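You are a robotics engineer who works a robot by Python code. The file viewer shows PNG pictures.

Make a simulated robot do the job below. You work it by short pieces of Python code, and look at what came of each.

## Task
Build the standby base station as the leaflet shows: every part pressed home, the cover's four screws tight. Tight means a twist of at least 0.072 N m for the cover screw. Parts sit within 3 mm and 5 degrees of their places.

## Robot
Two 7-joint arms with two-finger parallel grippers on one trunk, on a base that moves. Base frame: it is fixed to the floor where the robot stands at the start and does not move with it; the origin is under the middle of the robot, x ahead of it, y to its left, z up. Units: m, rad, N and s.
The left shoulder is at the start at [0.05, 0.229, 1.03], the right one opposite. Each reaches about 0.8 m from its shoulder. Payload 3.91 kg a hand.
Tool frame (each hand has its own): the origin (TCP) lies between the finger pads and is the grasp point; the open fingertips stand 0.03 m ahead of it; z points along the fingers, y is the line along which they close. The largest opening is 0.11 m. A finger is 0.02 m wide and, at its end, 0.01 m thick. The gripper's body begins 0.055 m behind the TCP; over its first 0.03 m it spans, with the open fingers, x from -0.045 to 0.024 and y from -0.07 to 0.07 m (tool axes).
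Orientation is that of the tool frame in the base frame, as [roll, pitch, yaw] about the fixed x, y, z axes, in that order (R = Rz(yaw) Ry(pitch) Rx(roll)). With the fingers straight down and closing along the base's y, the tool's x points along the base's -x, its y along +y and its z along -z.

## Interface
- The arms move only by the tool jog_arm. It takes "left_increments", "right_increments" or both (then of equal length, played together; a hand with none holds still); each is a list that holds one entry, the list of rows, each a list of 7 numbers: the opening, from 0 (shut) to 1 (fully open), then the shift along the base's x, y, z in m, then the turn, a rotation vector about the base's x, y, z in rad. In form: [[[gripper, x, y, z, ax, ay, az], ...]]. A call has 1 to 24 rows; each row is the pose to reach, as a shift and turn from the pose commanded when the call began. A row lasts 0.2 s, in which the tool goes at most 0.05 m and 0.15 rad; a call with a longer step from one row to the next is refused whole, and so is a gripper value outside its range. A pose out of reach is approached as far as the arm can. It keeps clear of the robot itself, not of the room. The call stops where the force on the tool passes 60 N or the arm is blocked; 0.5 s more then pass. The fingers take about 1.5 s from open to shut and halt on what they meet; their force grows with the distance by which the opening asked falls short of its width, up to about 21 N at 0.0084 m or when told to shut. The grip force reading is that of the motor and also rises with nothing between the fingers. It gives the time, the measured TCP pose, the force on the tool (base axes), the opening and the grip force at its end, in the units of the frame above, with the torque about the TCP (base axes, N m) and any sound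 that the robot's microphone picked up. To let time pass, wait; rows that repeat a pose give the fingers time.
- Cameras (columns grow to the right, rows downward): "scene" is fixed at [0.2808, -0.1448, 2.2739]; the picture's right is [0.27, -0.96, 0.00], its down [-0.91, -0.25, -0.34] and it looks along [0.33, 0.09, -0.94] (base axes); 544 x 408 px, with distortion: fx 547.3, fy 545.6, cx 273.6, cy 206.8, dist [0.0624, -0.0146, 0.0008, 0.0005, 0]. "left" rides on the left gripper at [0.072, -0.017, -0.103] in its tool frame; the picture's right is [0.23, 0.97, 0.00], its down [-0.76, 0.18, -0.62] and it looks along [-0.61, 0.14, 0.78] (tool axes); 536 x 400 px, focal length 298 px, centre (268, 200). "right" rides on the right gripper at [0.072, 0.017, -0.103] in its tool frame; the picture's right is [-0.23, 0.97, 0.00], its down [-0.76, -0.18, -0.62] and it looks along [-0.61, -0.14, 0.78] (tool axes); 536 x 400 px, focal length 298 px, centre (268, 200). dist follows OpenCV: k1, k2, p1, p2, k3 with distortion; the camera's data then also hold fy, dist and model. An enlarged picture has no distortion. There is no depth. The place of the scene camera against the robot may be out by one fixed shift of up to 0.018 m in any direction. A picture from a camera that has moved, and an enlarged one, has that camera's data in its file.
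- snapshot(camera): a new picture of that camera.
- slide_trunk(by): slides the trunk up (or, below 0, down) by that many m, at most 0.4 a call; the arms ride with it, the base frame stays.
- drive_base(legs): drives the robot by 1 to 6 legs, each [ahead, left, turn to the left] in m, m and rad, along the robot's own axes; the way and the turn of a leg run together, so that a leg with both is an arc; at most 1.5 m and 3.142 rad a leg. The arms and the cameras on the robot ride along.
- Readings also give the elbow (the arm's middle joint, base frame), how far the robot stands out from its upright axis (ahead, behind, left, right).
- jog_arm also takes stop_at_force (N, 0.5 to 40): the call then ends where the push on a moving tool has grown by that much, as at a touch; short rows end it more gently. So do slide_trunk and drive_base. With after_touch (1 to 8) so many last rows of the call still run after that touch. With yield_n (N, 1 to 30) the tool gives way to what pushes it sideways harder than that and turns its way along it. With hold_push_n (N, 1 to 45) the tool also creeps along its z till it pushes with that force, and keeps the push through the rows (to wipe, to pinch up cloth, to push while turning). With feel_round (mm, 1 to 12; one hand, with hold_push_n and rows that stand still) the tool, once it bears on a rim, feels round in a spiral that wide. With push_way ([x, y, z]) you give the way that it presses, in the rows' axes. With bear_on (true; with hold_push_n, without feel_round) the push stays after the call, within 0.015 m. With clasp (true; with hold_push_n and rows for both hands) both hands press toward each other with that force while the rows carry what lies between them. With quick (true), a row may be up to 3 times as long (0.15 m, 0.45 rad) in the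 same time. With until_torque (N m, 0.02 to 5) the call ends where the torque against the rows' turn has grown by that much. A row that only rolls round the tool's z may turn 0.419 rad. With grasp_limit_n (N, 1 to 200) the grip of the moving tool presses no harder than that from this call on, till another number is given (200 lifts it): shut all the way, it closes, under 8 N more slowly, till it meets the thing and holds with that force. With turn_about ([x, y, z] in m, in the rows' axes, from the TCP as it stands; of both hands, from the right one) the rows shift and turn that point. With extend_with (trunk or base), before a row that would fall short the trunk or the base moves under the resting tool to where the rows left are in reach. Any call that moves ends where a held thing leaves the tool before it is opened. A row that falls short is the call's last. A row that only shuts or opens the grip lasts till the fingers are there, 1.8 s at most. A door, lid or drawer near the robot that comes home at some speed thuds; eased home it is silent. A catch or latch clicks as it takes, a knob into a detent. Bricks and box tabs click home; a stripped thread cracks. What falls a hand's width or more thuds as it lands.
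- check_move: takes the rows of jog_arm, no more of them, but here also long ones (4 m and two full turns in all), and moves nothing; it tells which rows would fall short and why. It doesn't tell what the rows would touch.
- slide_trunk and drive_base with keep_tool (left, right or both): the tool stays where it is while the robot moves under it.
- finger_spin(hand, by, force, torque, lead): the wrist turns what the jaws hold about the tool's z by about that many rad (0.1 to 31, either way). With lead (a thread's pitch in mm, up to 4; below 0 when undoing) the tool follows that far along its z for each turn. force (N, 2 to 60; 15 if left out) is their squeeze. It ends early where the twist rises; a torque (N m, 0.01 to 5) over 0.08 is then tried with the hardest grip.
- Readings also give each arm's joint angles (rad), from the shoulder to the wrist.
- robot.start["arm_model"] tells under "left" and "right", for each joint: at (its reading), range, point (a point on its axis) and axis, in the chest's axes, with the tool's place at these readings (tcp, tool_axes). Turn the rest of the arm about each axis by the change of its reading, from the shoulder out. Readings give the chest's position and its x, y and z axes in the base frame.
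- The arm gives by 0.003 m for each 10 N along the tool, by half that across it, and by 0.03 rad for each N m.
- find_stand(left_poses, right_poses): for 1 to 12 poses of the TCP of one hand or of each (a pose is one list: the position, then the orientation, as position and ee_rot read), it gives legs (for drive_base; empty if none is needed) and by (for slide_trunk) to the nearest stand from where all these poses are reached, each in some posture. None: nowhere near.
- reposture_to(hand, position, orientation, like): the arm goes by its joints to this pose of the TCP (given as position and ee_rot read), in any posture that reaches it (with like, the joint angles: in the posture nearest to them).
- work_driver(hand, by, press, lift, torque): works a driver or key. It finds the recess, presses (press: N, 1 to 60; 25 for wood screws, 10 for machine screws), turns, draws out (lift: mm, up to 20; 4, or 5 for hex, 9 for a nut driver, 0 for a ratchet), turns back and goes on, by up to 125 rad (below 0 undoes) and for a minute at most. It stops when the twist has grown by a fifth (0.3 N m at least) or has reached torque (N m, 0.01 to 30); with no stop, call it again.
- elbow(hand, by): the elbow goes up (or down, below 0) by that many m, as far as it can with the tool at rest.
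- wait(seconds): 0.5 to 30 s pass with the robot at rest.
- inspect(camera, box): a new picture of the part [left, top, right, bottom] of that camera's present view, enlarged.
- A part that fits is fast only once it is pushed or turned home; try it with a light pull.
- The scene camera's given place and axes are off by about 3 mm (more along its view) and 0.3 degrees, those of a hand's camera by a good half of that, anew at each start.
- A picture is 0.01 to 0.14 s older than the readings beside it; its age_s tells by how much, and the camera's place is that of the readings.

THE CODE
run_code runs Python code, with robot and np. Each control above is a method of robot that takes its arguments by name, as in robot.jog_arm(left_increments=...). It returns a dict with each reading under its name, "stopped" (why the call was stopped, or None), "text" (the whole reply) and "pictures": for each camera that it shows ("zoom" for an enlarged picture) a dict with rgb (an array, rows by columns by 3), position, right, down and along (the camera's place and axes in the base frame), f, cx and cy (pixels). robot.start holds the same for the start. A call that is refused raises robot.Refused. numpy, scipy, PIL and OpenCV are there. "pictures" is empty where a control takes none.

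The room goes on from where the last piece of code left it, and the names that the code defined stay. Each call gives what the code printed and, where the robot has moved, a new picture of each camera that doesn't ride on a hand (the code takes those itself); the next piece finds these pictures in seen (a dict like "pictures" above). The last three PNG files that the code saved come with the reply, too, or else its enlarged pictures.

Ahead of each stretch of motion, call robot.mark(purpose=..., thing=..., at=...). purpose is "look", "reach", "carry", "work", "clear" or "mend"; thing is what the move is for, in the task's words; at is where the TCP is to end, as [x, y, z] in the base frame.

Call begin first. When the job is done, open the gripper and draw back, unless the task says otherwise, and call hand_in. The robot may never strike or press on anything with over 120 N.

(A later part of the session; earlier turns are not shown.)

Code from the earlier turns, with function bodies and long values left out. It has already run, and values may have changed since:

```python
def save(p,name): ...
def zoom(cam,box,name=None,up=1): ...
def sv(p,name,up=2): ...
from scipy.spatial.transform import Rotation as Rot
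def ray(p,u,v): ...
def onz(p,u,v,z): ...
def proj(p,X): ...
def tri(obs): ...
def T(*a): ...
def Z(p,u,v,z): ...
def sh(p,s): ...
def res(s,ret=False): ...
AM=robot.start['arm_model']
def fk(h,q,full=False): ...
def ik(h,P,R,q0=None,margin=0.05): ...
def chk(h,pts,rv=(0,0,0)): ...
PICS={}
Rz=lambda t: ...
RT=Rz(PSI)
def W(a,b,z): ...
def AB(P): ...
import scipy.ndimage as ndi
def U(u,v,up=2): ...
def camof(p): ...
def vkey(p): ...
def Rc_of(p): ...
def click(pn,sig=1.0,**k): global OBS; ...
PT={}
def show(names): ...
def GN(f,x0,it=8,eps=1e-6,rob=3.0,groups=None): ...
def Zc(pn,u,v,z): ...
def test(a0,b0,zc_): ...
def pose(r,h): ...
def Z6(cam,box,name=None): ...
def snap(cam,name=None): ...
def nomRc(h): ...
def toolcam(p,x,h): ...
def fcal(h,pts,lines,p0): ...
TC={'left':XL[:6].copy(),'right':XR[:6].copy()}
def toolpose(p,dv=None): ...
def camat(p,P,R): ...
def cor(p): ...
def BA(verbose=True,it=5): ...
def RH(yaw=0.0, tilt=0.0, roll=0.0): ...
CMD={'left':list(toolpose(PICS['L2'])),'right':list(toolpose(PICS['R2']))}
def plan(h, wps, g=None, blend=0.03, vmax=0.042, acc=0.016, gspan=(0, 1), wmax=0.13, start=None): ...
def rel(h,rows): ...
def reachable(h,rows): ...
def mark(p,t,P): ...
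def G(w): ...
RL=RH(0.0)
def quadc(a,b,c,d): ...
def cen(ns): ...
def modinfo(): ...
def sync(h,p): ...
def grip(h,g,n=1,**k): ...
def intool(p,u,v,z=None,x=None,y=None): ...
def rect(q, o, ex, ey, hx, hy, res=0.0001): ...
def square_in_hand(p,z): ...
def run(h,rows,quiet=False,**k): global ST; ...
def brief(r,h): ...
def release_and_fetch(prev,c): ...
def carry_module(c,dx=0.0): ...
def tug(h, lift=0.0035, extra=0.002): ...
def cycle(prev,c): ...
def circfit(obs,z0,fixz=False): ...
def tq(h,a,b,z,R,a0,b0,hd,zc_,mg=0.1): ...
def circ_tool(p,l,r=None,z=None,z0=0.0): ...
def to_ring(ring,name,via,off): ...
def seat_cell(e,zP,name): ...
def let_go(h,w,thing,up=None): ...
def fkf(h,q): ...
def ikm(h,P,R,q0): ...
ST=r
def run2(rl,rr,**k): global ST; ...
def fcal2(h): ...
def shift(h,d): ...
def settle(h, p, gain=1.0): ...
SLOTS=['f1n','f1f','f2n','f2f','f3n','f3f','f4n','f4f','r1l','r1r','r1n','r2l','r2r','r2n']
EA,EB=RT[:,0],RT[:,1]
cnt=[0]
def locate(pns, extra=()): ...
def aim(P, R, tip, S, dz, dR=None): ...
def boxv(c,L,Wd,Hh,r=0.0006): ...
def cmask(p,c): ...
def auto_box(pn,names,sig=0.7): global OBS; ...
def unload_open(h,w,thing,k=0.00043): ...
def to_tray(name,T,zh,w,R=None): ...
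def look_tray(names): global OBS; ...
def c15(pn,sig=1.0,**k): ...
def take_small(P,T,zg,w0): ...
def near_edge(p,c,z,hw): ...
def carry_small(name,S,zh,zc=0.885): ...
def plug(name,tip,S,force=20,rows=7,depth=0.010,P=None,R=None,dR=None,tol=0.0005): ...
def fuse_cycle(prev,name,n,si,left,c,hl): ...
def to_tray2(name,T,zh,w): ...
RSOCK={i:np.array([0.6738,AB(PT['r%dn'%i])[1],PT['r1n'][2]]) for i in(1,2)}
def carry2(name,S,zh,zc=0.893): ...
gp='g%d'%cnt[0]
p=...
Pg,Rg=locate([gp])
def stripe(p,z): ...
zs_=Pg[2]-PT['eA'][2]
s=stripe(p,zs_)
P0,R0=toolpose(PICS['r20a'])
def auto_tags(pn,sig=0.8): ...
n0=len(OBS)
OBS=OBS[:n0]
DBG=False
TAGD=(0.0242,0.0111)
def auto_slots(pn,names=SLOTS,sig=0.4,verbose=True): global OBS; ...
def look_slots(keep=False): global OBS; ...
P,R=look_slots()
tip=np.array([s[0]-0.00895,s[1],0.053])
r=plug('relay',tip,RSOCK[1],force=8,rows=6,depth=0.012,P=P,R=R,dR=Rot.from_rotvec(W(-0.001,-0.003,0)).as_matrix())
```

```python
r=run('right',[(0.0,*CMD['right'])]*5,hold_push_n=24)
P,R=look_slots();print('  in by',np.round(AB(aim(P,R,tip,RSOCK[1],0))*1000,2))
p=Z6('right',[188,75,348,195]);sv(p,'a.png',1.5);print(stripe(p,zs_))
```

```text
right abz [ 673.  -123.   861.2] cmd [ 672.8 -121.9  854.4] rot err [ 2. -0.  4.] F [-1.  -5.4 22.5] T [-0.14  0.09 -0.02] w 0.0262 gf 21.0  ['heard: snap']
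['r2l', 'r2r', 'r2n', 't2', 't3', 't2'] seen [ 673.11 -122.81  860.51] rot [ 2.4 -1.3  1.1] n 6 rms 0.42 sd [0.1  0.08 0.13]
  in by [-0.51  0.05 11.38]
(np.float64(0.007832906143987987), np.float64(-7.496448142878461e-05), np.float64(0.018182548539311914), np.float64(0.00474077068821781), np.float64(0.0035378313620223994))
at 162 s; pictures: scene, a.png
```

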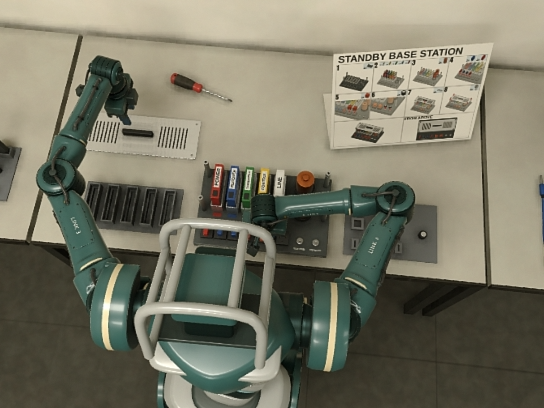

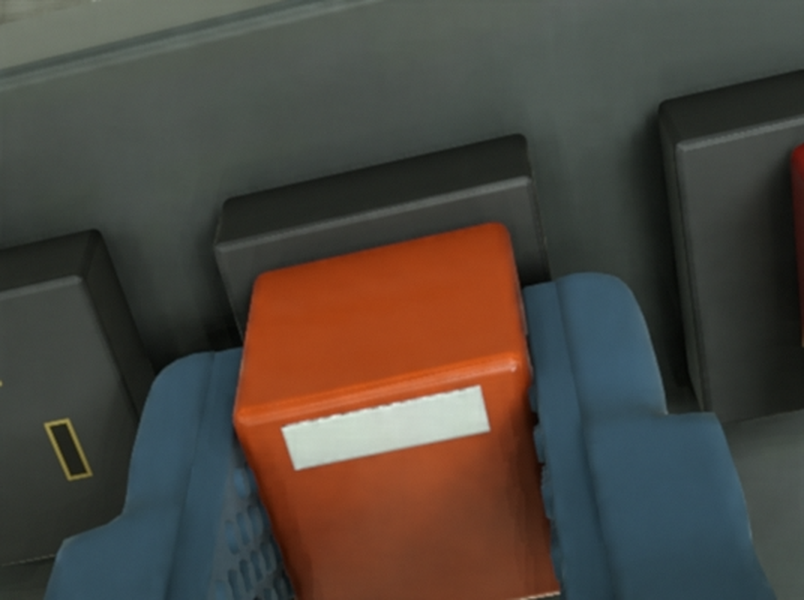

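```python
s1=stripe(p,zs_);PT['e1']=P+R@np.array([s1[0],s1[1],zs_]);print(AB(PT['e1'])*1000)
def auto_stripe(pn,names,sig=0.8):
    p=PICS[pn];q=cor(p);H_,W_=p['rgb'].shape[:2]
    for n in names:
        uv=proj(q,PT[n]+np.array([[sx*0.004,sy*0.011,0] for sx in(-1,1) for sy in(-1,1)])@RT.T)
        if uv.min()<2 or uv[:,0].max()>W_-2 or uv[:,1].max()>H_-2: continue
        im,xs,ys=rect(q,PT[n],EA,EB,0.0048,0.0115,0.00005);v=im[...,2].astype(float);lab,k=ndi.label(v>(np.percentile(v,85)+np.percentile(v,25))/2)
        if k==0: continue
        l=1+np.argmax(ndi.sum(lab>0,lab,range(1,k+1)));i,j=np.nonzero(lab==l);L,Wd=ys[j].std()*12**.5,xs[i].std()*12**.5
        if abs(L-0.01815)<0.0005 and abs(Wd-0.00474)<0.0004: OBS.append((pn,n,*proj(q,PT[n]+xs[i].mean()*EA+ys[j].mean()*EB),sig))
def look_gen(fn,boxes):
    global OBS
    cnt[0]+=1;pns=[]
    for i,box in enumerate(boxes):
        pn='v%d_%d'%(cnt[0],i);Z6('right',box,pn);pns.append(pn);fn(pn)
    print([o[1] for o in OBS if o[0] in pns],end=' ');P,R=locate(pns);OBS=[o for o in OBS if o[0] not in pns];return P,R
def look_slots(keep=False):
    return look_gen(lambda pn:(auto_slots(pn,sig=0.6),auto_tags(pn),auto_stripe(pn,['e1'] + (['e2'] if 'e2' in PT else []))),[[170,75,360,217],[300,60,490,202],[300,120,490,262],[400,110,536,212]])
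unload_open('right',0.036,'relay')
shift('right',0.5*(np.array(ST['right_position'])-CMD['right'][0])*[1,1,0])
TB=AB(PT['eB'])+[0.00895,0,0]
r=to_tray2('second relay',TB,0.868,0.042)
P,R=look_gen(lambda pn:auto_stripe(pn,['eB']),[[188,75,348,195]]);sv(PICS['v%d_0'%cnt[0]],'a.png',1.2)
Z6('right',[60,90,260,240],'r22a');Z6('right',[200,140,400,240],'r22b')
r,zg,Rg=take_small(P,TB,0.839,0.035)
if 0.025<r['right_gripper_width']<0.028:
    RSOCK[2][0]=0.6742
    r=carry2('second relay',RSOCK[2],0.8189+0.053+0.006)
    P,R=look_slots();p=Z6('right',[188,75,348,195]);sv(p,'b.png',1.2)
    zs_=zg-PT['eB'][2];s=stripe(p,zs_);print(zs_,s)
    tip=np.array([s[0]-0.00895,s[1],zs_+0.0406]);print(AB(aim(P,R,tip,RSOCK[2],0))*1000)
```

```text
[ 665.2949 -122.8651  848.0802]
right abz [ 673.3 -123.4  862.3] cmd [ 672.8 -121.9  865.1] rot err [ 2. -0.  4.] F [ 0.4  1.  -0.2] T [0.02 0.03 0.03] w 0.0359 gf 0.2  
right abz [ 744.7 -437.   867.2] cmd [ 744.7 -434.8  868. ] rot err [3. 3. 3.] F [ 0.2  0.3 -0.1] T [-0.01  0.    0.05] w 0.0415 gf 0.0  
['eB'] seen [ 744.83 -435.59  867.74] rot [5.9 5.1 0.1] n 1 rms 0.74 sd [0.28 0.13 0.57]
move [ -0.1   0.8 -28.7]
right abz [ 744.7 -434.6  837.6] cmd [ 744.6 -434.   839.3] rot err [3. 2. 3.] F [-0.1  0.4  0.3] T [-0.01  0.02 -0.01] w 0.0261 gf 20.7  
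grasp [ 744.6 -434.7  837.6] z used 838.3
right abz [ 680.5 -290.7  895.9] cmd [ 681.4 -290.6  896. ] rot err [ 1. -1.  5.] F [ 0.2  0.5 -0.1] T [ 0.06 -0.04 -0.02] w 0.0 gf 16.7 STOP stopped in row 8 (right hand): the held thing left the tool; the commanded pose is now the measured one 
['r2r', 't5'] seen [ 681.05 -290.34  896.22] rot [1.8 1.  0.4] n 2 rms 0.87 sd [0.2  0.29 0.44]
0.01143628419029652 (np.float64(0.011386062033765241), np.float64(-0.010681775945556724), np.float64(0.00432702445529256), np.float64(0.011029488482529484), np.float64(1.1510315704399734))
[ -4.3656 130.2861 -25.2728]
at 170 s; pictures: scene, a.png, b.png
```

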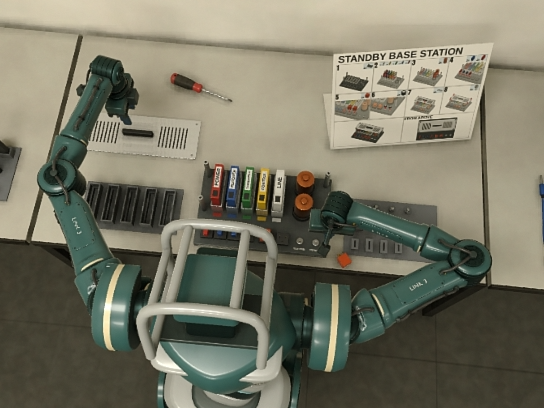

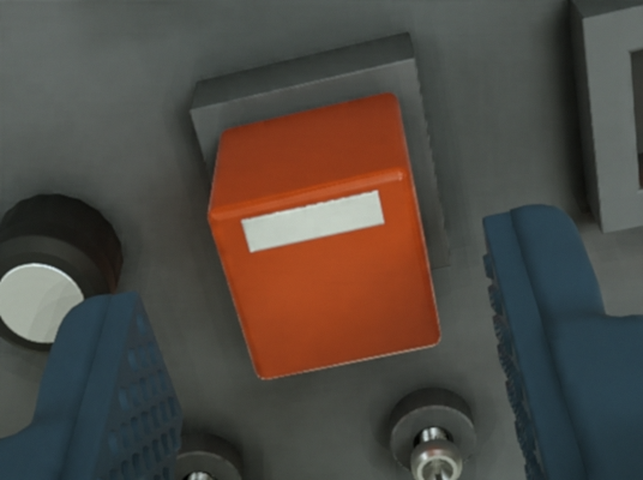

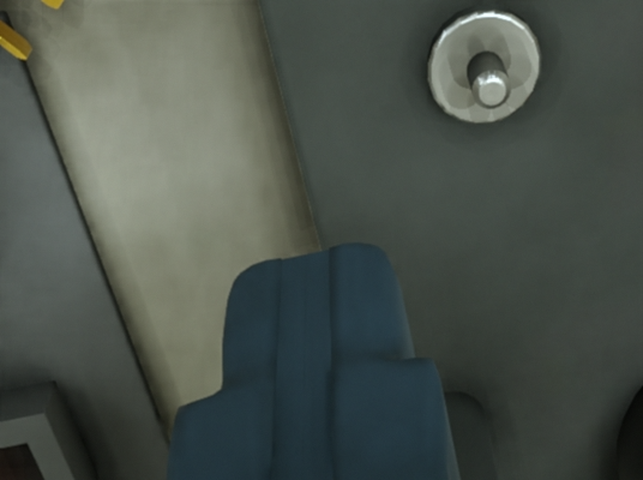

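```python
print(r['text'][-600:])
PICS['sd_r']=Z6('scene',[315,237,375,282]);sv(PICS['sd_r'],'a.png')
snap('right','R23');sv(PICS['R23'],'b.png');Z6('right',[110,0,250,105],'r23a');sv(PICS['r23a'],'c.png')
```

```text
, -0.02]
right_gripper_width: 0.0
right_grasp_force: 16.7
right_joint angles: [1.569, 1.1, -1.724, 2.34, -1.679, 1.459, -1.894]
right_elbow: [0.6563, -0.4612, 1.1214]
right joints allow a turn about the tool's z of: [4.887, -1.047]
trunk travel left (down, up): [-0.345, 0.158]
robot x, y, heading: [0.3663, -0.0065, 0.179]
stands out: [0.663, 0.295, 0.457, 0.557]
chest position: [0.3655, -0.0073, 1.125]
chest axes: [[0.9844, 0.1758, 0.0009], [-0.1758, 0.9844, 0.0014], [-0.0007, -0.0015, 1.0]]
stopped in row 8 (right hand): the held thing left the tool; the commanded pose is now the measured one
at 170 s; pictures: a.png, b.png, c.png
```

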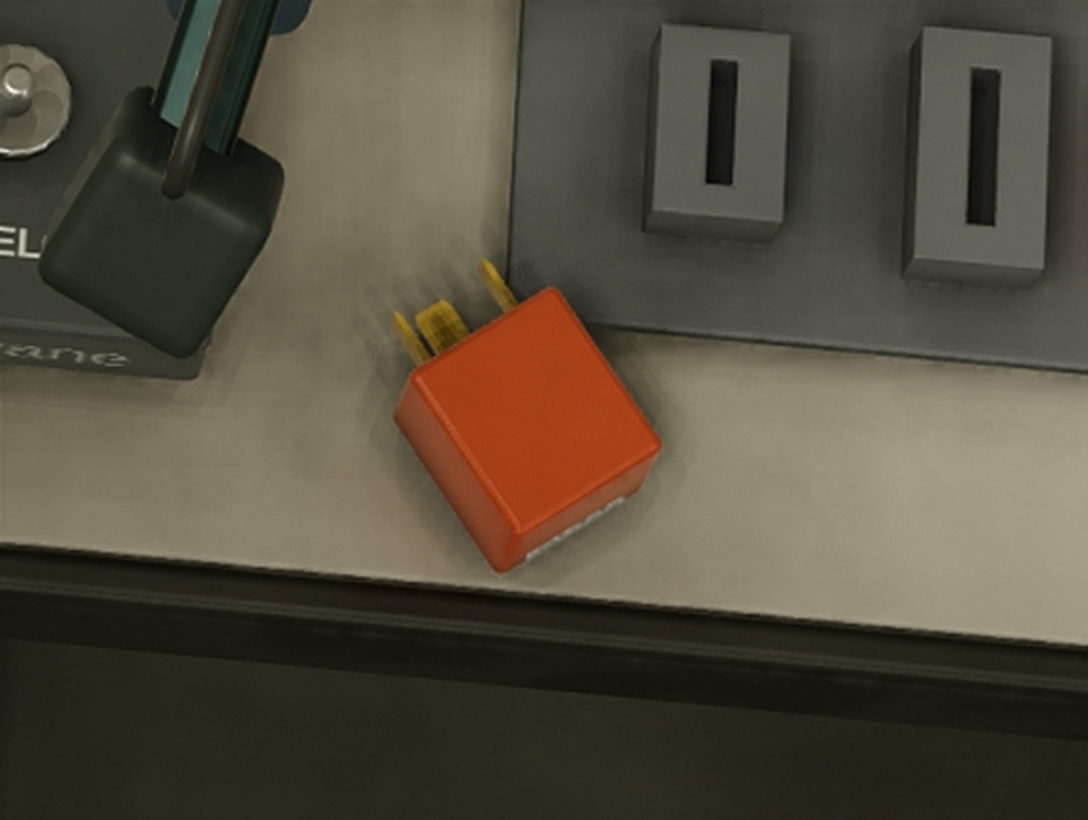

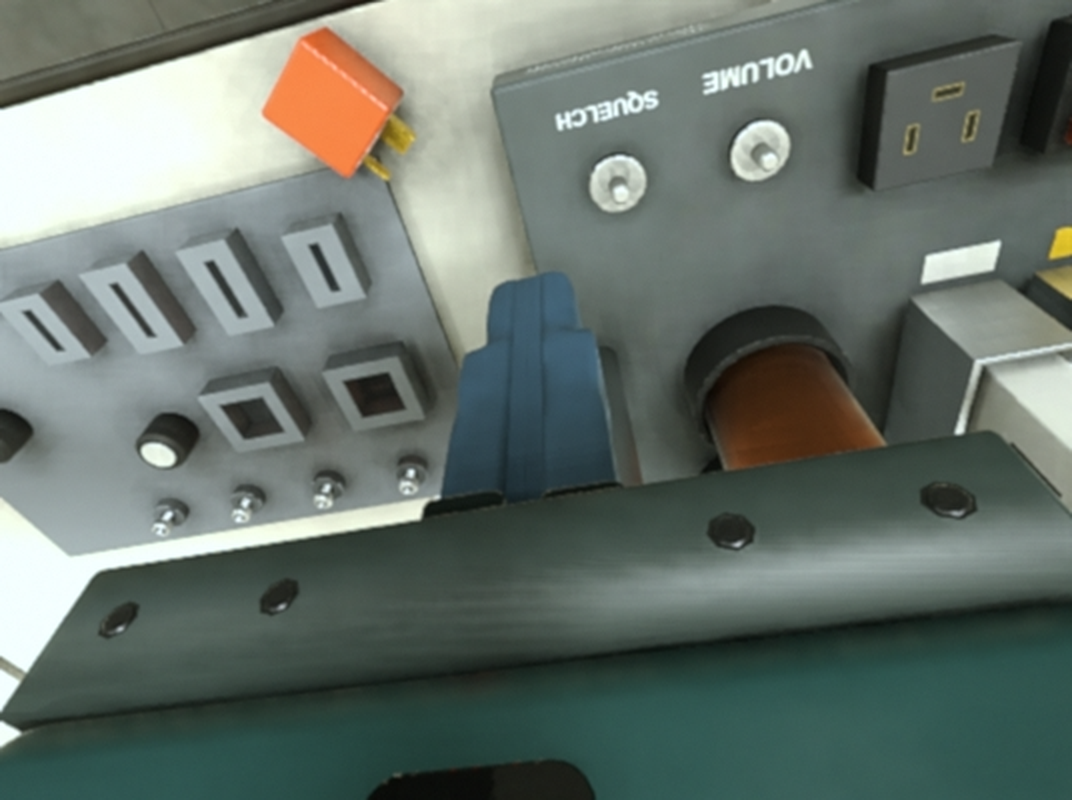

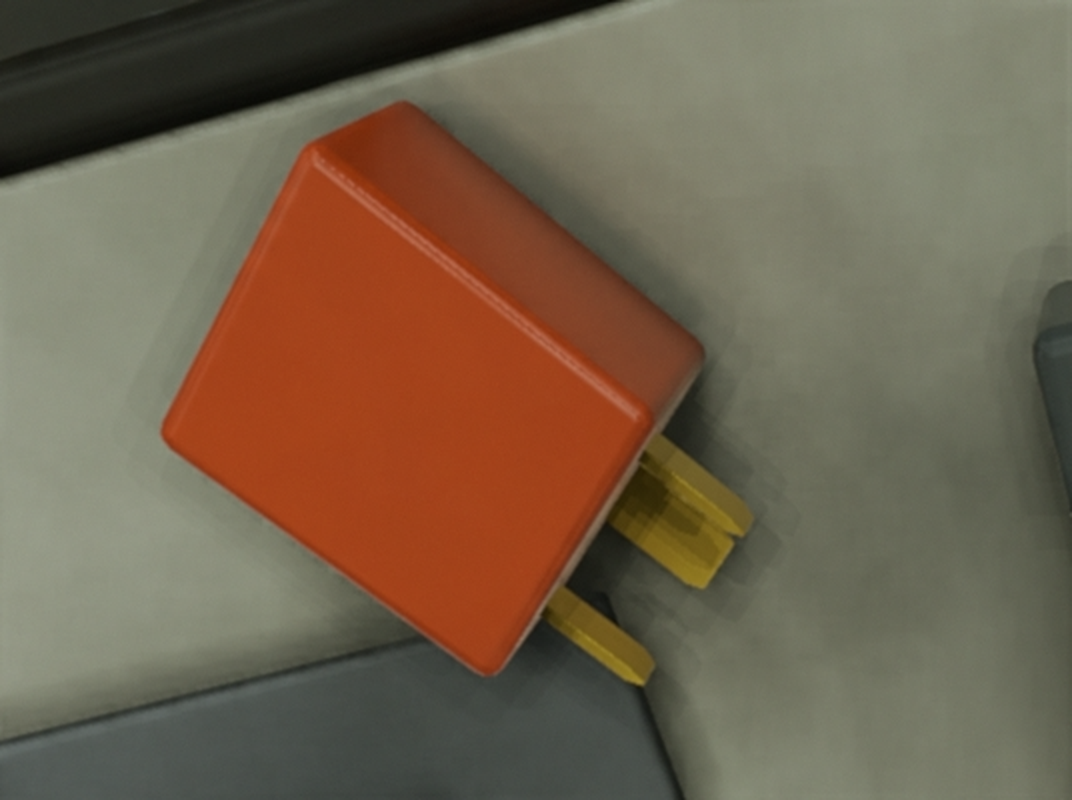

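```python
Z6('right',[400,10,536,150],'r23b');auto_slots('r23b');auto_tags('r23b')
click('R23',0.6,hAnl=(329,224),hAnr=(282,236),hBnl=(224,234),hBnr=(176,248),k1=(766,159),k2=(620,193),kA=(158,454),s5nr=(977,360))
click('r23a',1.5,trNL=(607,592))
click('sd_r',1.5,hAnl=(652,208),hAnr=(784,222),hBnl=(914,259),hBnr=(1045,271))
OBS=[o for o in OBS if o[0]!='sd_r']
Pv,Rv=locate(['R23','r23a','r23b'])
RD_=(0.0262,0.0262,0.0283)
def relv(sx,sy,sz): return np.array([sx*(RD_[0]/2-0.0003),sy*(RD_[1]/2-0.0003),sz*(RD_[2]/2-0.0003)])
# relay frame as the tool frame of a plain grip: x to the stripe side, y left, z to the blades
cl={'sd_r':{(-1,1,1):(412,376),(-1,-1,1):(556,287),(-1,-1,-1):(662,446),(-1,1,-1):(519,532),(1,1,1):(393,419),(1,1,-1):(501,574)},
    'r23a':{(-1,1,1):(652,418),(-1,-1,1):(490,679),(-1,-1,-1):(160,433),(-1,1,-1):(314,146),(1,1,1):(707,353),(1,1,-1):(404,99)}}
Rr0=RH(40,90)
def f(x):
    R_=Rot.from_rotvec(x[3:6]).as_matrix()@Rr0
    return np.concatenate([(proj(cor(PICS[pn]),x[:3]+R_@relv(*k))-U(*v))/(1.0 if pn=='sd_r' else 1.3) for pn in cl for k,v in cl[pn].items()])
x,res_,sd=GN(f,np.r_[W(0.64,-0.345,0.793),0,0,0]);PR=x[:3];RRL=Rot.from_rotvec(x[3:]).as_matrix()@Rr0
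print(AB(PR)*1000,np.round(sd*1000,1),np.round(res_,1));print('axes (abz)',AB(RRL.T))
print('corners',[np.round(AB(PR+RRL@relv(1,sy,sz))*1000,1) for sy in(-1,1) for sz in(-1,1)])
```

```text
seen [ 680.98 -290.46  896.87] rot [1.4 1.1 2. ] n 13 rms 1.4 sd [0.09 0.13 0.15]
[ 633.9893 -344.5439  794.4825] [0.1 0.1 0.5 6.8 6.  4.4] [ 0.4 -0.3 -0.8  1.6 -2.6 -1.6 -2.2 -1.5  1.4 -0.4 -2.5 -2.2 -3.5 -0.9
 -4.3 -3.4  1.4  1.9  0.8  1.3 -4.4 -2.9  1.3  1.8]
axes (abz) [[-0.0033 -0.0121 -0.9999]
 [-0.5966  0.8025 -0.0077]
 [ 0.8026  0.5965 -0.0098]]
corners [array([ 630.5, -363.2,  781.9]), array([ 652.7, -346.7,  781.6]), array([ 615.2, -342.7,  781.7]), array([ 637.4, -326.2,  781.4])]
at 170 s; pictures: 380_zoom.png
```

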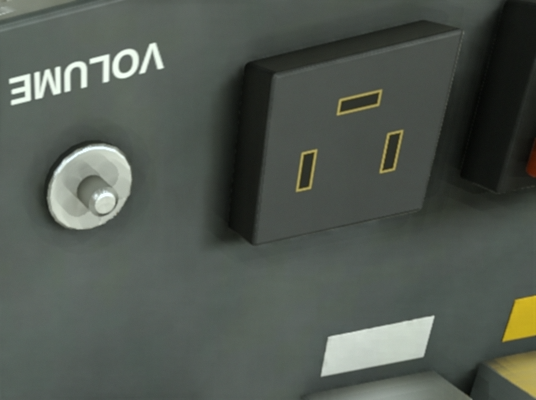

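```python
CMD['right']=[Pv.copy(),Rv.copy()];CMD['right'][1]=Rot.from_matrix([Rv,pose(ST,'right')[1]]).mean().as_matrix()
RP=RH(36.6,82);ax=RP[:,2];axh=ax*[1,1,0];axh/=np.linalg.norm(axh)
Pc=PR.copy();Pc[2]=0.7942
Pgr=Pc+[0,0,0.002]+0.004*ax-0.03*ax
Ppre=Pgr-0.034*axh+[0,0,0.002]
print(AB(Pgr),AB(Ppre))
rows=plan('right',[(Ppre-0.015*axh+[0,0,0.045],RP),(Ppre,RP)],g=G(0.044),blend=0.025,gspan=(0,0.6));print(len(rows))
print(reachable('right',rows+[(0.4,Pgr,RP)]))
Rb=np.array(ST['chest axes']).T;C0=np.array(ST['chest position']);q=np.array(ST['right_joint angles'])
for g_,P_,R_ in rows[::2]+[(0,Pgr,RP)]:
    q,m,j=ikm('right',(P_-C0)@Rb,Rb.T@R_,q);pts=fk('right',q,True)[2];print(np.round(q,2),round(m,2),j,'elbow',np.round(AB(C0+Rb@pts[3]),2),'wrist',np.round(AB(C0+Rb@pts[5]),2))
```

```text
[ 0.6133 -0.3599  0.7998] [ 0.586  -0.3802  0.8018]
17
right hand would fall short: row 4, 5, 6, 7, 8, 9, 10, 11, 12, 13, 14, 15, 16, 17, 18 (row 4: joint 4 at its end (1 is at the shoulder); short by 0.009 m and 0.087 rad; another posture of the arm reaches the last pose; with extend_with the robot looks for a place from which the rows are in reach)
[ 1.59  1.12 -1.75  2.36 -1.7   1.44 -1.9 ] 0.15 4 elbow [ 0.56 -0.57  1.12] wrist [ 0.68 -0.29  1.09]
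[ 1.53  1.27 -1.75  2.5  -1.89  1.34 -1.95] 0.02 4 elbow [ 0.52 -0.59  1.12] wrist [ 0.64 -0.31  1.08]
[ 1.38  1.52 -1.76  2.64 -2.21  1.12 -2.05] -0.12 4 elbow [ 0.44 -0.61  1.11] wrist [ 0.58 -0.35  1.06]
[ 1.27  1.78 -1.89  2.69 -2.58  0.76 -2.13] -0.17 4 elbow [ 0.36 -0.61  1.13] wrist [ 0.53 -0.38  1.03]
[ 1.58  2.1  -2.37  2.63 -2.64  0.41 -2.54] -0.12 4 elbow [ 0.26 -0.57  1.11] wrist [ 0.49 -0.41  0.99]
[ 1.49  2.2  -2.45  2.49 -2.64 -0.06 -2.79] 0.02 4 elbow [ 0.24 -0.56  1.12] wrist [ 0.46 -0.45  0.95]
[ 1.48  2.16 -2.57  2.31 -2.67 -0.47 -2.91] -0.0 3 elbow [ 0.25 -0.56  1.12] wrist [ 0.44 -0.48  0.91]
[ 1.67  2.14 -2.78  2.12 -2.77 -0.72 -2.93] -0.22 3 elbow [ 0.25 -0.56  1.09] wrist [ 0.43 -0.5   0.86]
[ 1.88  2.22 -2.92  2.04 -2.93 -0.69 -2.82] -0.36 3 elbow [ 0.24 -0.55  1.05] wrist [ 0.43 -0.49  0.83]
[ 2.02  2.24 -3.    2.06 -2.99 -0.57 -2.76] -0.43 3 elbow [ 0.25 -0.54  1.02] wrist [ 0.46 -0.47  0.83]
at 170 s; pictures: scene
```

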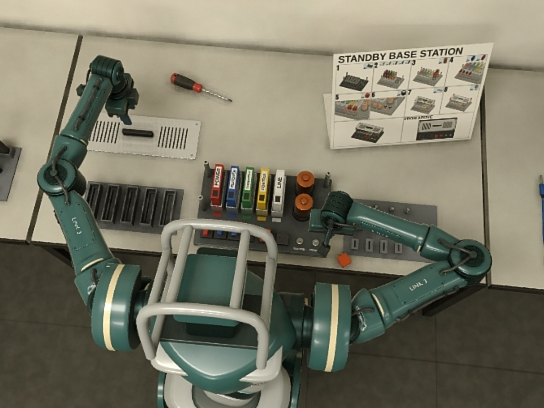

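```python
def iks(h,P,R,q0,it=25):
    rg=np.array(AM[h]['range']);q=np.array(q0,float)
    for k in range(it):
        p,Rt,J=fkf(h,q);e=np.r_[P-p,0.3*Rot.from_matrix(R@Rt.T).as_rotvec()];J[3:]*=0.3
        Jp=J.T@np.linalg.inv(J@J.T+1e-4*np.eye(6));g=0.05*(np.exp(-(q-rg[:,0])/0.2)-np.exp(-(rg[:,1]-q)/0.2))
        dq=Jp@e+(np.eye(7)-Jp@J)@g*(k<it-4);q=q+dq*min(1,0.3/max(np.abs(dq).max(),1e-9))
    return q,np.linalg.norm(e)
rg=np.array(AM['right']['range'])
def trial(da,db,dz,dh=0):
    Rn=Rz(np.radians(dh))@Rb;C=C0+W(da,db,dz);P0=C+Rn@(Rb.T@(CMD['right'][0]-C0));R0=Rn@Rb.T@CMD['right'][1]
    rows=plan('right',[(Ppre-0.015*axh+[0,0,0.045],RP),(Ppre,RP),(Pgr,RP)],blend=0.02,start=(P0,R0));q=np.array(ST['right_joint angles']);Q=[q]
    for g_,P_,R_ in rows:
        q,e=iks('right',(P_-C)@Rn,Rn.T@R_,q,14);Q.append(q)
        if e>0.003: return 'unreach'
    Q=np.array(Q);m=np.minimum(Q-rg[:,0],rg[:,1]-Q)[2:].min(0);return np.round(m.min(),2),int(m.argmin())+1,'q6min',np.round(np.abs(Q[:,5]).min(),2),'step',np.round(np.abs(np.diff(Q,axis=0)).max(),2),np.round(q,2)
for da,db,dz in [(-0.15,0,0),(-0.25,0,0),(-0.35,0,0),(-0.2,0.1,0),(-0.2,-0.1,0),(-0.25,-0.15,0),(-0.25,0,-0.15),(-0.3,-0.1,-0.15),(-0.15,0.15,-0.1),(-0.2,0.2,-0.2)]:
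    print(da,db,dz,trial(da,db,dz))
```

```text
-0.15 0 0 (np.float64(-0.71), 3, 'q6min', np.float64(0.07), 'step', np.float64(0.48), array([ 2.7 ,  2.21, -3.28,  1.85, -3.33, -0.38, -2.25]))
-0.25 0 0 (np.float64(-0.42), 5, 'q6min', np.float64(0.05), 'step', np.float64(1.02), array([ 0.31,  1.09, -0.91,  1.57, -2.63, -0.4 , -2.67]))
-0.35 0 0 (np.float64(0.17), 5, 'q6min', np.float64(0.02), 'step', np.float64(0.22), array([ 0.84,  0.91, -1.42,  1.17, -2.54, -0.52, -2.56]))
-0.2 0.1 0 (np.float64(0.08), 4, 'q6min', np.float64(0.12), 'step', np.float64(0.29), array([ 0.76,  1.34, -1.64,  1.48, -2.31, -0.81, -2.78]))
-0.2 -0.1 0 (np.float64(-0.36), 5, 'q6min', np.float64(0.05), 'step', np.float64(1.03), array([-0.03,  0.86, -0.58,  1.86, -2.73, -0.1 , -2.88]))
-0.25 -0.15 0 (np.float64(-0.25), 5, 'q6min', np.float64(0.0), 'step', np.float64(0.55), array([ 0.18,  0.7 , -0.69,  1.73, -2.75, -0.  , -2.89]))
-0.25 0 -0.15 (np.float64(-0.95), 7, 'q6min', np.float64(0.07), 'step', np.float64(1.51), array([ 3.13,  2.45, -3.01,  1.94, -1.57,  0.69, -3.92]))
-0.3 -0.1 -0.15 (np.float64(-0.03), 5, 'q6min', np.float64(0.11), 'step', np.float64(0.39), array([ 0.64,  1.02, -0.89,  1.89, -2.6 ,  0.14, -2.57]))
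-0.15 0.15 -0.1 (np.float64(-1.34), 7, 'q6min', np.float64(0.49), 'step', np.float64(0.66), array([ 3.34,  2.97, -2.09,  1.71, -1.74,  1.77, -4.34]))
-0.2 0.2 -0.2 (np.float64(-1.14), 7, 'q6min', np.float64(0.78), 'step', np.float64(0.51), array([ 3.53,  2.68, -2.23,  1.56, -1.7 ,  1.72, -4.14]))
at 170 s; pictures: none, as the robot has not moved
```

```python
def chk_stand(da,db,dz):
    P0=CMD['right'][0]+W(da,db,dz);R0=CMD['right'][1]
    rin=plan('right',[(Ppre-0.015*axh+[0,0,0.045],RP),(Ppre,RP),(Pgr,RP)],blend=0.02,start=(P0,R0))
    rout=plan('right',[(Pgr+[0,0,0.05],RP),(P0+[0,0,0.01],RH(0,-8))],blend=0.02,start=(Pgr,RP))
    rows=[rin[i] for i in np.unique(np.linspace(0,len(rin)-1,13).astype(int))]+[rout[i] for i in np.unique(np.linspace(1,len(rout)-1,11).astype(int))]
    rows=[(0.4,P_-W(da,db,dz),R_) for g_,P_,R_ in rows]
    return robot.check_move(right_increments=[rel('right',rows)])['text'][:170]
for d in [(-0.18,0.1,0),(-0.22,0.1,0),(-0.25,0.05,0),(-0.25,0.12,0),(-0.3,0,0),(-0.3,0.1,0),(-0.2,0.18,0),(-0.12,0.2,0)]:
    print(d,chk_stand(*d),'|',trial(*d))
```

```text
(-0.18, 0.1, 0) every row is in reach | (np.float64(0.06), 4, 'q6min', np.float64(0.1), 'step', np.float64(0.23), array([ 0.82,  1.38, -1.76,  1.54, -2.25, -0.84, -2.84]))
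(-0.22, 0.1, 0) every row is in reach | (np.float64(0.1), 4, 'q6min', np.float64(0.11), 'step', np.float64(0.39), array([ 0.73,  1.29, -1.56,  1.43, -2.37, -0.78, -2.71]))
(-0.25, 0.05, 0) right hand would fall short: row 9, 10, 11, 12, 13, 14, 15, 16, 17 (row 9: joint 5 at its end (1 is at the shoulder); short by 0.022 m and 0.175 rad; another posture of t | (np.float64(-0.82), 5, 'q6min', np.float64(0.05), 'step', np.float64(0.75), array([ 3.13,  2.28, -3.39,  1.47, -3.69, -0.56, -1.85]))
(-0.25, 0.12, 0) right hand would fall short: row 17, 18, 19, 20, 21, 22, 23, 24 (row 17: joint 5 at its end (1 is at the shoulder); short by 0.023 m and 0.14 rad; another posture of the  | (np.float64(-1.68), 7, 'q6min', np.float64(0.11), 'step', np.float64(1.25), array([ 3.22,  2.67, -2.75,  1.26, -1.31,  1.12, -4.68]))
(-0.3, 0, 0) every row is in reach | (np.float64(-0.04), 5, 'q6min', np.float64(0.05), 'step', np.float64(0.56), array([ 0.6 ,  1.02, -1.16,  1.39, -2.6 , -0.44, -2.61]))
(-0.3, 0.1, 0) right hand would fall short: row 9, 10 (row 9: joint 7 at its end (1 is at the shoulder); short by 0.041 m and 0.227 rad; another posture of the arm reaches the last pose | (np.float64(-0.19), 7, 'q6min', np.float64(0.12), 'step', np.float64(1.15), array([ 1.08,  1.07, -1.93,  1.13, -2.27, -0.84, -2.6 ]))
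(-0.2, 0.18, 0) every row is in reach | (np.float64(-1.7), 7, 'q6min', np.float64(0.27), 'step', np.float64(1.03), array([ 3.29,  2.77, -2.34,  1.2 , -1.57,  1.49, -4.7 ]))
(-0.12, 0.2, 0) every row is in reach | (np.float64(-1.7), 7, 'q6min', np.float64(0.3), 'step', np.float64(0.8), array([ 3.27,  2.87, -2.01,  1.31, -1.71,  1.78, -4.7 ]))
at 170 s; pictures: scene
```

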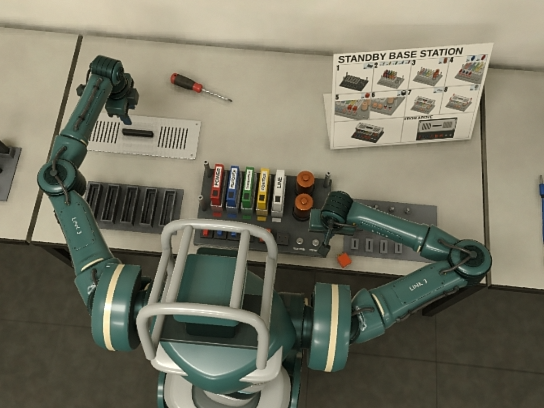

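```python
mark('mend','fallen relay',Pgr)
r=robot.drive_base(legs=[[-0.18,0.10,0.0]]);ST=r;print(r['stopped'],r['robot x, y, heading'],AB(r['chest position']))
for h in CMD: CMD[h]=list(toolpose(snap(h)));brief(r,h)
rows=plan('right',[(Ppre-0.015*axh+[0,0,0.045],RP),(Ppre,RP)],g=G(0.044),blend=0.025,gspan=(0,0.6));print(len(rows))
rout=plan('right',[(Pgr+[0,0,0.05],RP),(CMD['right'][0]+[0,0,0.01],RH(0,-8))],blend=0.02,start=(Pgr,RP))
t1=reachable('right',rows+[(0.4,Pgr,RP)]);print(t1,'|',reachable('right',rows+[(0.4,Pgr,RP)]+rout))
if t1.startswith('every'):
    r=run('right',rows);print(r['right_joint angles'],AB(r['right_elbow']))
    snap('right','R24');sv(PICS['R24'],'a.png');Z6('right',[188,70,348,190],'r24a');sv(PICS['r24a'],'b.png');sv(Z6('scene',[305,227,385,287],'sd_r2'),'c.png')
```

```text
None [0.1739, 0.0657, 0.177] [0.1814 0.0332 1.1246]
left abz [788.8 390.7 930.1] cmd [788.6 390.6 930. ] rot err [ 0. -1. -1.] F [-0.6 -0.8 -0.2] T [ 0.01 -0.02  0.  ] w 0.0396 gf 0.0  
right abz [ 504.6 -188.   896.2] cmd [ 504.7 -187.7  896.1] rot err [-0. -1.  0.] F [-0.2 -0.1 -0.2] T [0.   0.   0.03] w 0.0 gf 16.5  
17
every row is in reach | every row is in reach
right abz [ 584.2 -380.5  802.3] cmd [ 586.  -380.2  801.8] rot err [ 1. -2. -1.] F [-0.  -0.2  0. ] T [ 0.02  0.02 -0.01] w 0.044 gf 0.1  
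[0.667, 1.442, -1.651, 1.538, -2.299, -0.916, -2.822] [ 0.2691 -0.4992  1.0807]
at 176 s; pictures: scene, a.png, b.png, c.png
```

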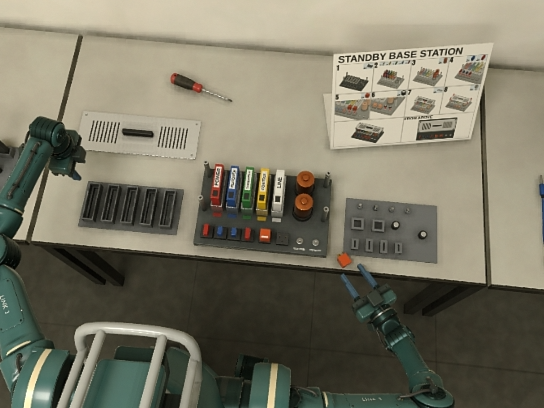

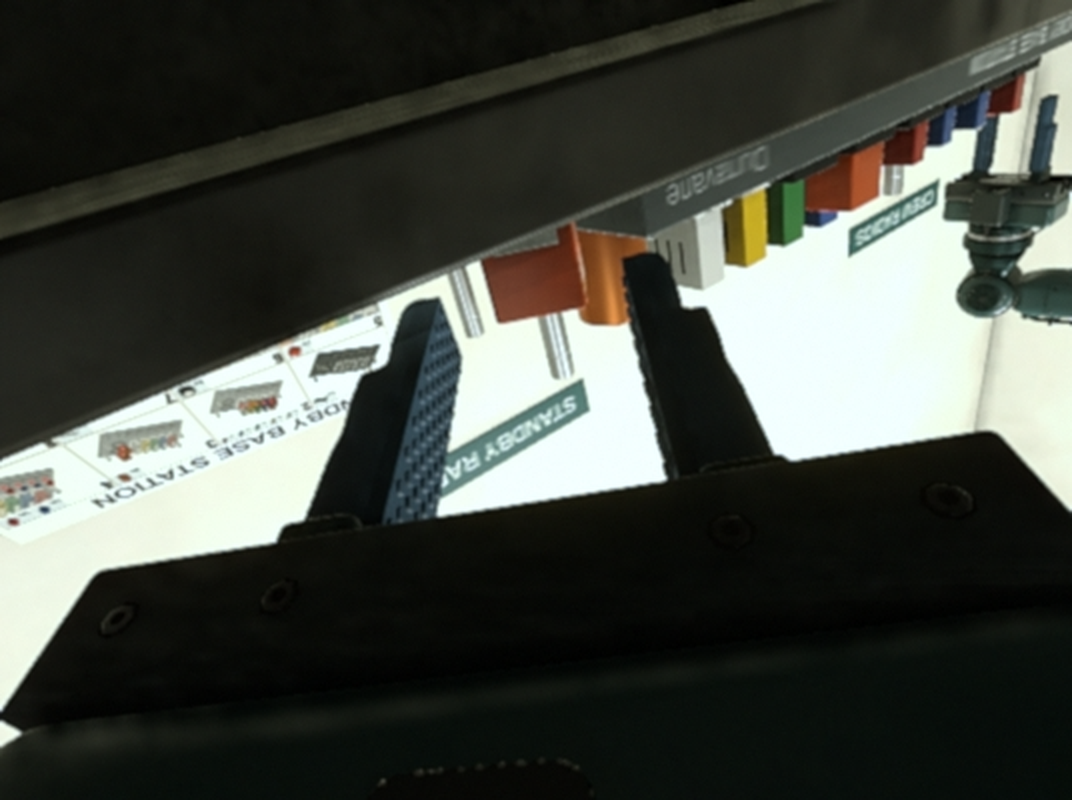

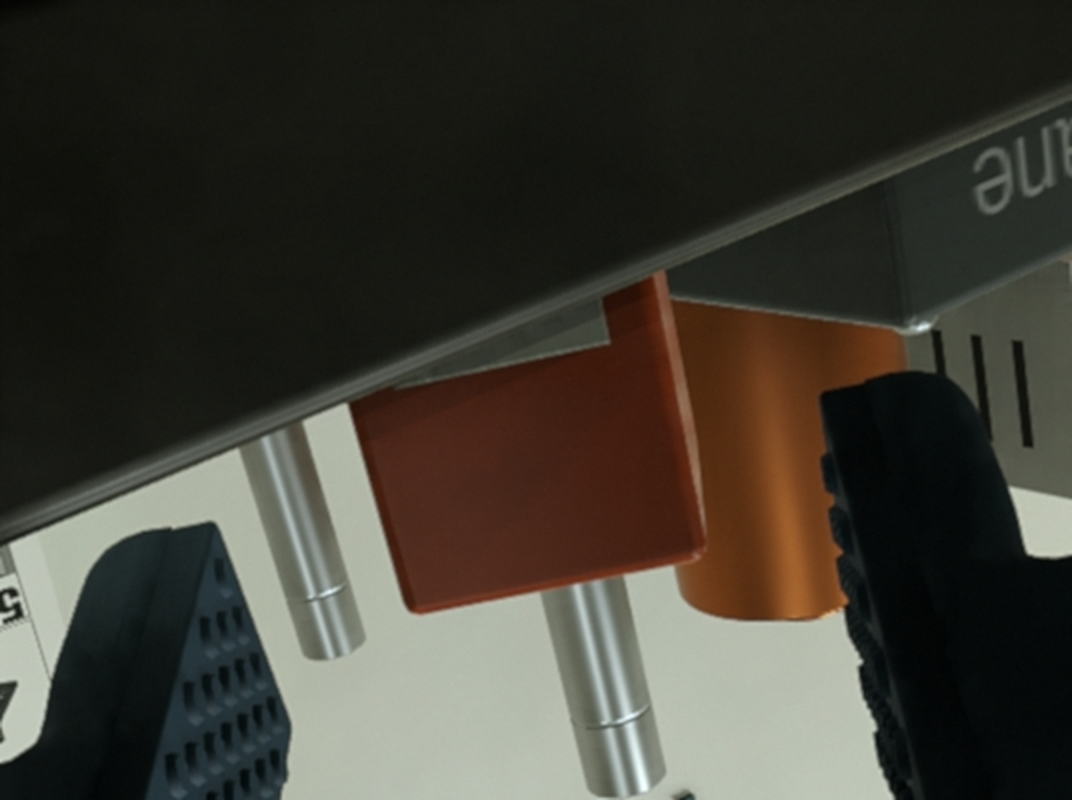

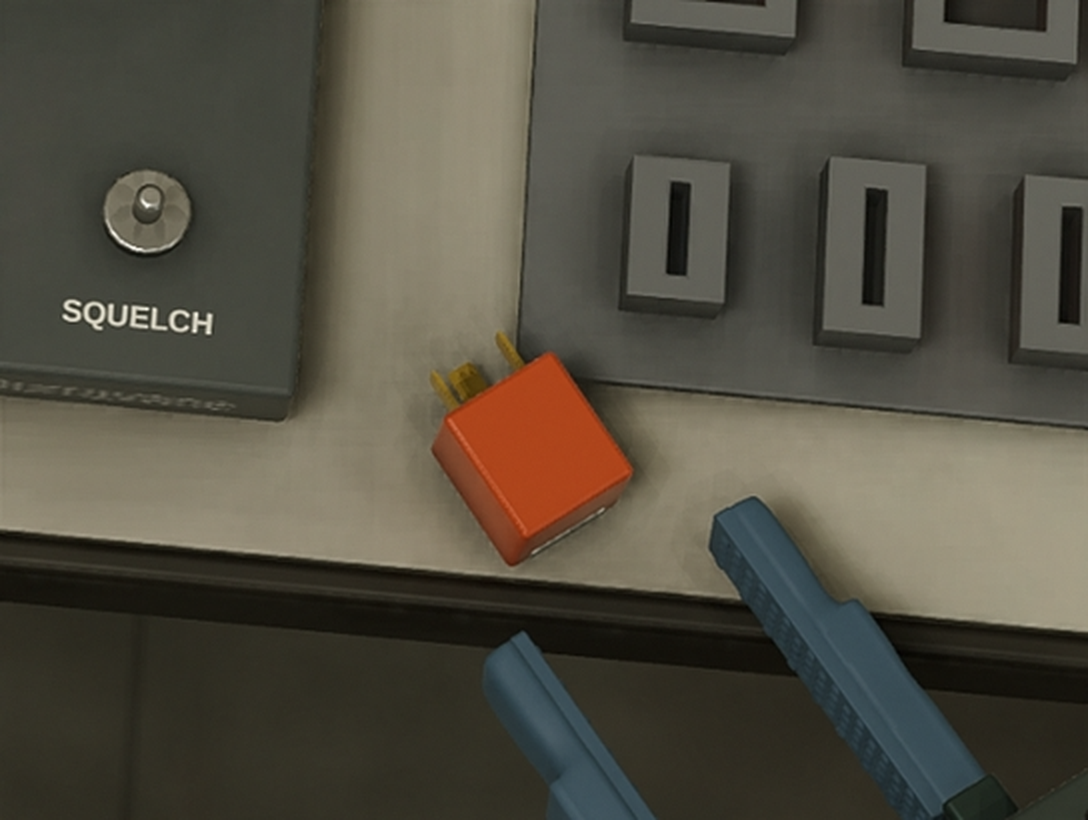

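```python
P,R=toolpose(PICS['r24a']);print(AB(P)*1000)
q=cor(PICS['r24a'])
for k,uv in {(-1,-1,-1):(411,614),(-1,1,-1):(703,560)}.items():
    X=PR+RRL@relv(*k);o,d=ray(q,*U(*uv));t=((X-o)@axh)/(d@axh);print('seen - model',AB(o+t*d-X)*1000, 'lateral',(o+t*d-X)@RP[:,1]*1000)
ae=np.mean([Zc('sd_r2',u,v,0.780)[0] for u,v in((0,532),(540,582),(1080,631))]);print('edge a',ae)
for uv in((0,535),(350,395),(660,262),(1072,88)):
    o,d=ray(q,*U(*uv));t=(ae+0.001-AB(o)[0])/AB(d)[0];print(np.round(AB(o+t*d)*1000,1),end=' ')
print()
for n,uv,c in (('post NR near top',(624,797),AB(PT['pNR'])),('post FR',(334,659),AB(PT['pFR']))):
    o,d=ray(q,*U(*uv));dh=d[:2]/np.linalg.norm(d[:2]);t=((W(*c)-o)[:2]@dh-0.0065)/np.linalg.norm(d[:2]);print(n,AB(o+t*d)*1000)
o,d=ray(q,*U(775,620));dh=d[:2]/np.linalg.norm(d[:2]);t=((W(0.760,-0.2187,0)-o)[:2]@dh-0.0235)/np.linalg.norm(d[:2]);print('cell top',AB(o+t*d)*1000)
```

```text
[ 584.346  -380.7888  801.8108]
seen - model [ 0.5464 -0.7358 -1.2598] lateral -0.9165104933697864
seen - model [ 0.4229 -0.5695 -0.6373] lateral -0.7093522872092316
edge a 0.6124670627693989
[ 613.5 -399.9  780.6] [ 613.5 -372.1  781. ] [ 613.5 -343.   780.7] [ 613.5 -296.3  780.6] 
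post NR near top [ 737.5153 -283.5391  899.5657]
post FR [ 841.0143 -282.7891  899.8528]
cell top [ 746.3001 -239.6727  887.9001]
at 176 s; pictures: none, as the robot has not moved
```

```python
d=Pgr-0.0008*RP[:,1]+0.001*axh-[0,0,0.0005]-P;print(AB(d)*1000)
tgt=CMD['right'][0]+d
r=run('right',plan('right',[(tgt,RP)],g=G(0.038),vmax=0.008,acc=0.008),stop_at_force=5)
if not r['stopped']:
    r=grip('right',0.0)
    Z6('right',[188,75,348,195],'r25a');sv(PICS['r25a'],'a.png',1.5);sv(Z6('scene',[315,237,375,282],'sd_r3'),'b.png',1.5)
```

```text
[30.253  20.8479 -2.4923]
right abz [ 615.  -358.9  799. ] cmd [ 616.3 -359.3  799.3] rot err [ 1. -2. -1.] F [ 0.   0.1 -0.3] T [-0.01  0.    0.02] w 0.0379 gf 0.1  
right abz [ 615. -359.  799.] cmd [ 616.3 -359.3  799.3] rot err [ 0. -2.  1.] F [-0.3  0.2 -0.2] T [-0.01  0.03  0.  ] w 0.0259 gf 21.0
at 179 s; pictures: scene, a.png, b.png
```

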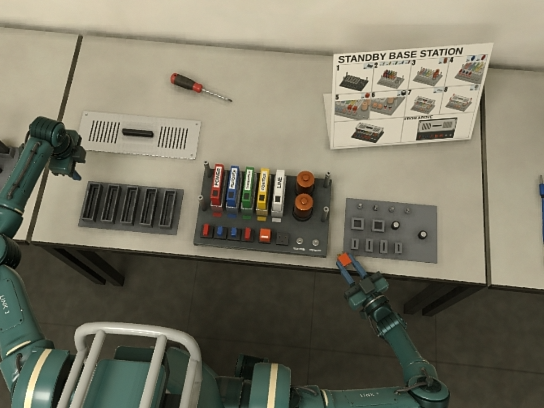

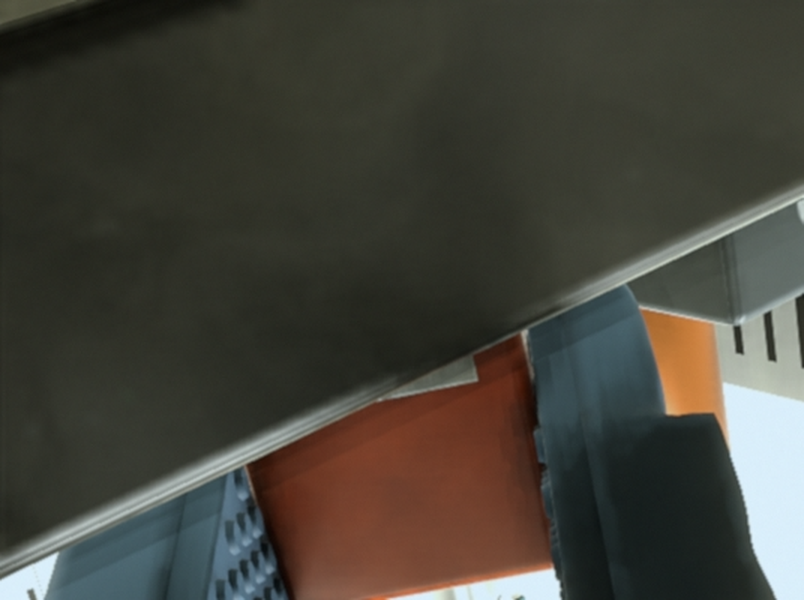

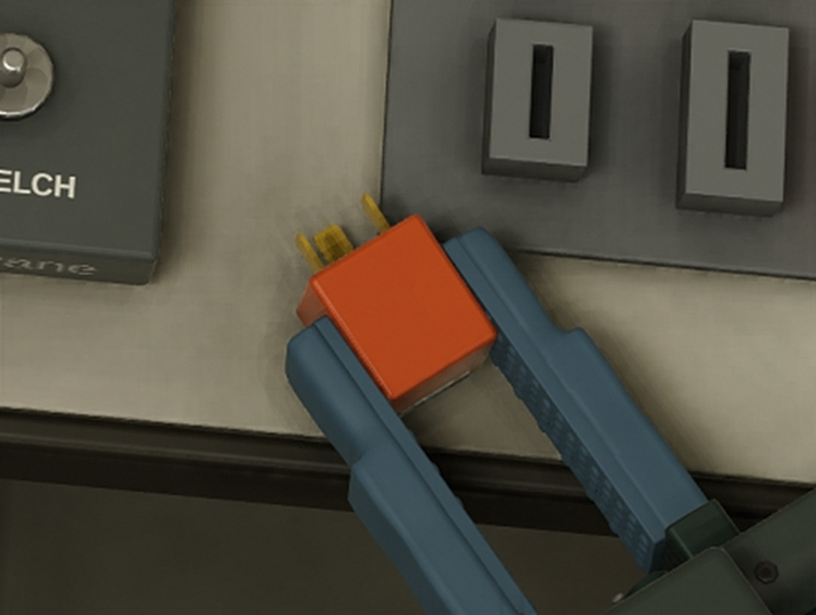

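```python
P,R=toolpose(PICS['r25a']);Rr_=RH(36.6,90)
Rrel=R.T@Rr_;Prel=R.T@(PR-0.0008*RP[:,1]-[0,0,0.0007]-P);print(Prel*1000,np.degrees(Rot.from_matrix(Rrel).as_rotvec()))
pit=Rot.from_matrix(Rrel).as_rotvec()[1];Rrel=Rot.from_rotvec([0,pit,0]).as_matrix();Prel[1]=0
RU=RL@Rrel.T;tip=Prel+Rrel@[0,0,0.0142+0.012];print(tip*1000)
Ph=W(*RSOCK[2])+[0,0,0.008]-RU@tip;print(AB(Ph))
a,b,z=AB(Ph);P0=CMD['right'][0]
rows=plan('right',[(P0+W(0.004,0,0.05),RP),(W(0.672,-0.25,0.905),RU),(W(a,b,0.905),RU),(Ph+[0,0,0.004],RU)],blend=[0.02,0.03,0.012],vmax=0.035,wmax=0.12,acc=0.012);rows+=[(0.0,Ph,RU)]
t1=reachable('right',rows);print(len(rows),t1)
if t1.startswith('every'):
    mark('mend','fallen relay',Ph-[0,0,0.02])
    r=run('right',rows);print(r['right_joint angles'])
    P,R=look_slots();Z6('right',[188,60,348,180],'r26a');Z6('right',[188,100,348,220],'r26b');sv(PICS['r26a'],'a.png');sv(PICS['r26b'],'b.png')
```

```text
[ 1.8478 -0.1327 24.382 ] [ 0.0341 -7.939   0.0336]
[-1.7709  0.     50.3309]
[ 0.6794 -0.1706  0.877 ]
23 right hand would fall short: row 13, 14, 15, 16, 17, 18, 19, 20, 21, 22, 23 (row 13: joint 2, 5 at its end (1 is at the shoulder); short by 0.01 m and 0.122 rad; another posture of the arm reaches the last pose; with extend_with the robot looks for a place from which the rows are in reach)
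at 179 s; pictures: scene
```

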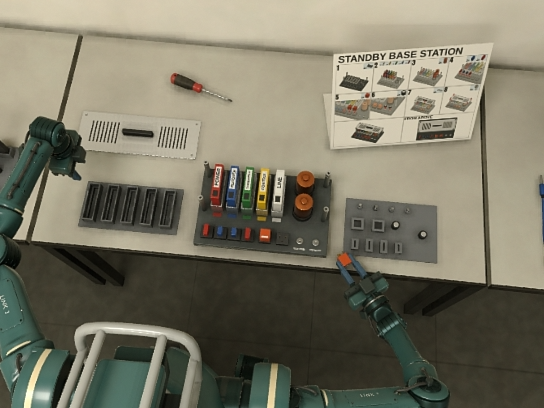

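```python
Rb=np.array(ST['chest axes']).T;C0=np.array(ST['chest position']);qa=np.array(ST['right_joint angles'])
P0=CMD['right'][0];Pl=P0+W(0.004,0,0.05);Pe=W(a,b,0.91)
ql,e=iks('right',(Pl-C0)@Rb,Rb.T@RP,qa,20);print(np.round(ql,2),e)
def jpath(q0,q1,n):
    out=[]
    for u in np.linspace(0,1,n+1):
        p,Rt,_=fkf('right',q0+(q1-q0)*u);out.append((C0+Rb@p,Rb@Rt))
    return out
for seed in ([1.5,0.6,-1.6,1.4,-1.5,1.5,-2.2],[1.2,0.6,-1.4,1.4,-1.9,1.5,-2.2],[1.8,0.6,-1.8,1.4,-1.2,1.5,-2.2]):
    qe,e=iks('right',(Pe-C0)@Rb,Rb.T@RU,seed,20);jp=jpath(ql,qe,8);print(np.round(qe,2),round(e,4),[np.round(AB(p),2).tolist() for p,_ in jp])
    e0=Pl-jp[0][0];e1=Pe-jp[-1][0];jp=jpath(ql,qe,16)
    w=[(p+e0+(e1-e0)*i/16,R_) for i,(p,R_) in enumerate(jp)];w[0]=(Pl,RP);w[-1]=(Pe,RU)
    rows=plan('right',w+[(Ph+[0,0,0.004],RU)],blend=0.015,vmax=0.04,wmax=0.125,acc=0.012);print(len(rows),reachable('right',rows)[:150])
```

```text
[ 0.76  1.49 -1.58  1.66 -2.34 -0.74 -2.74] 2.3948450775409523e-11
[ 1.56  0.67 -1.64  1.49 -1.48  1.59 -2.33] 0.0 [[0.62, -0.36, 0.85], [0.67, -0.35, 0.83], [0.71, -0.33, 0.81], [0.73, -0.31, 0.8], [0.74, -0.28, 0.8], [0.74, -0.25, 0.81], [0.73, -0.21, 0.83], [0.71, -0.19, 0.87], [0.68, -0.17, 0.91]]
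22 every row is in reach
[ 1.38  0.66 -1.37  1.49 -1.63  1.73 -2.33] 0.0 [[0.62, -0.36, 0.85], [0.67, -0.35, 0.83], [0.71, -0.33, 0.81], [0.74, -0.31, 0.8], [0.75, -0.28, 0.8], [0.75, -0.25, 0.81], [0.73, -0.22, 0.83], [0.71, -0.19, 0.87], [0.68, -0.17, 0.91]]
22 every row is in reach
[ 1.72  0.65 -1.88  1.49 -1.33  1.46 -2.35] 0.0 [[0.62, -0.36, 0.85], [0.67, -0.35, 0.83], [0.71, -0.33, 0.81], [0.73, -0.3, 0.8], [0.74, -0.27, 0.8], [0.74, -0.23, 0.81], [0.73, -0.21, 0.83], [0.71, -0.18, 0.87], [0.68, -0.17, 0.91]]
22 every row is in reach
at 179 s; pictures: scene
```

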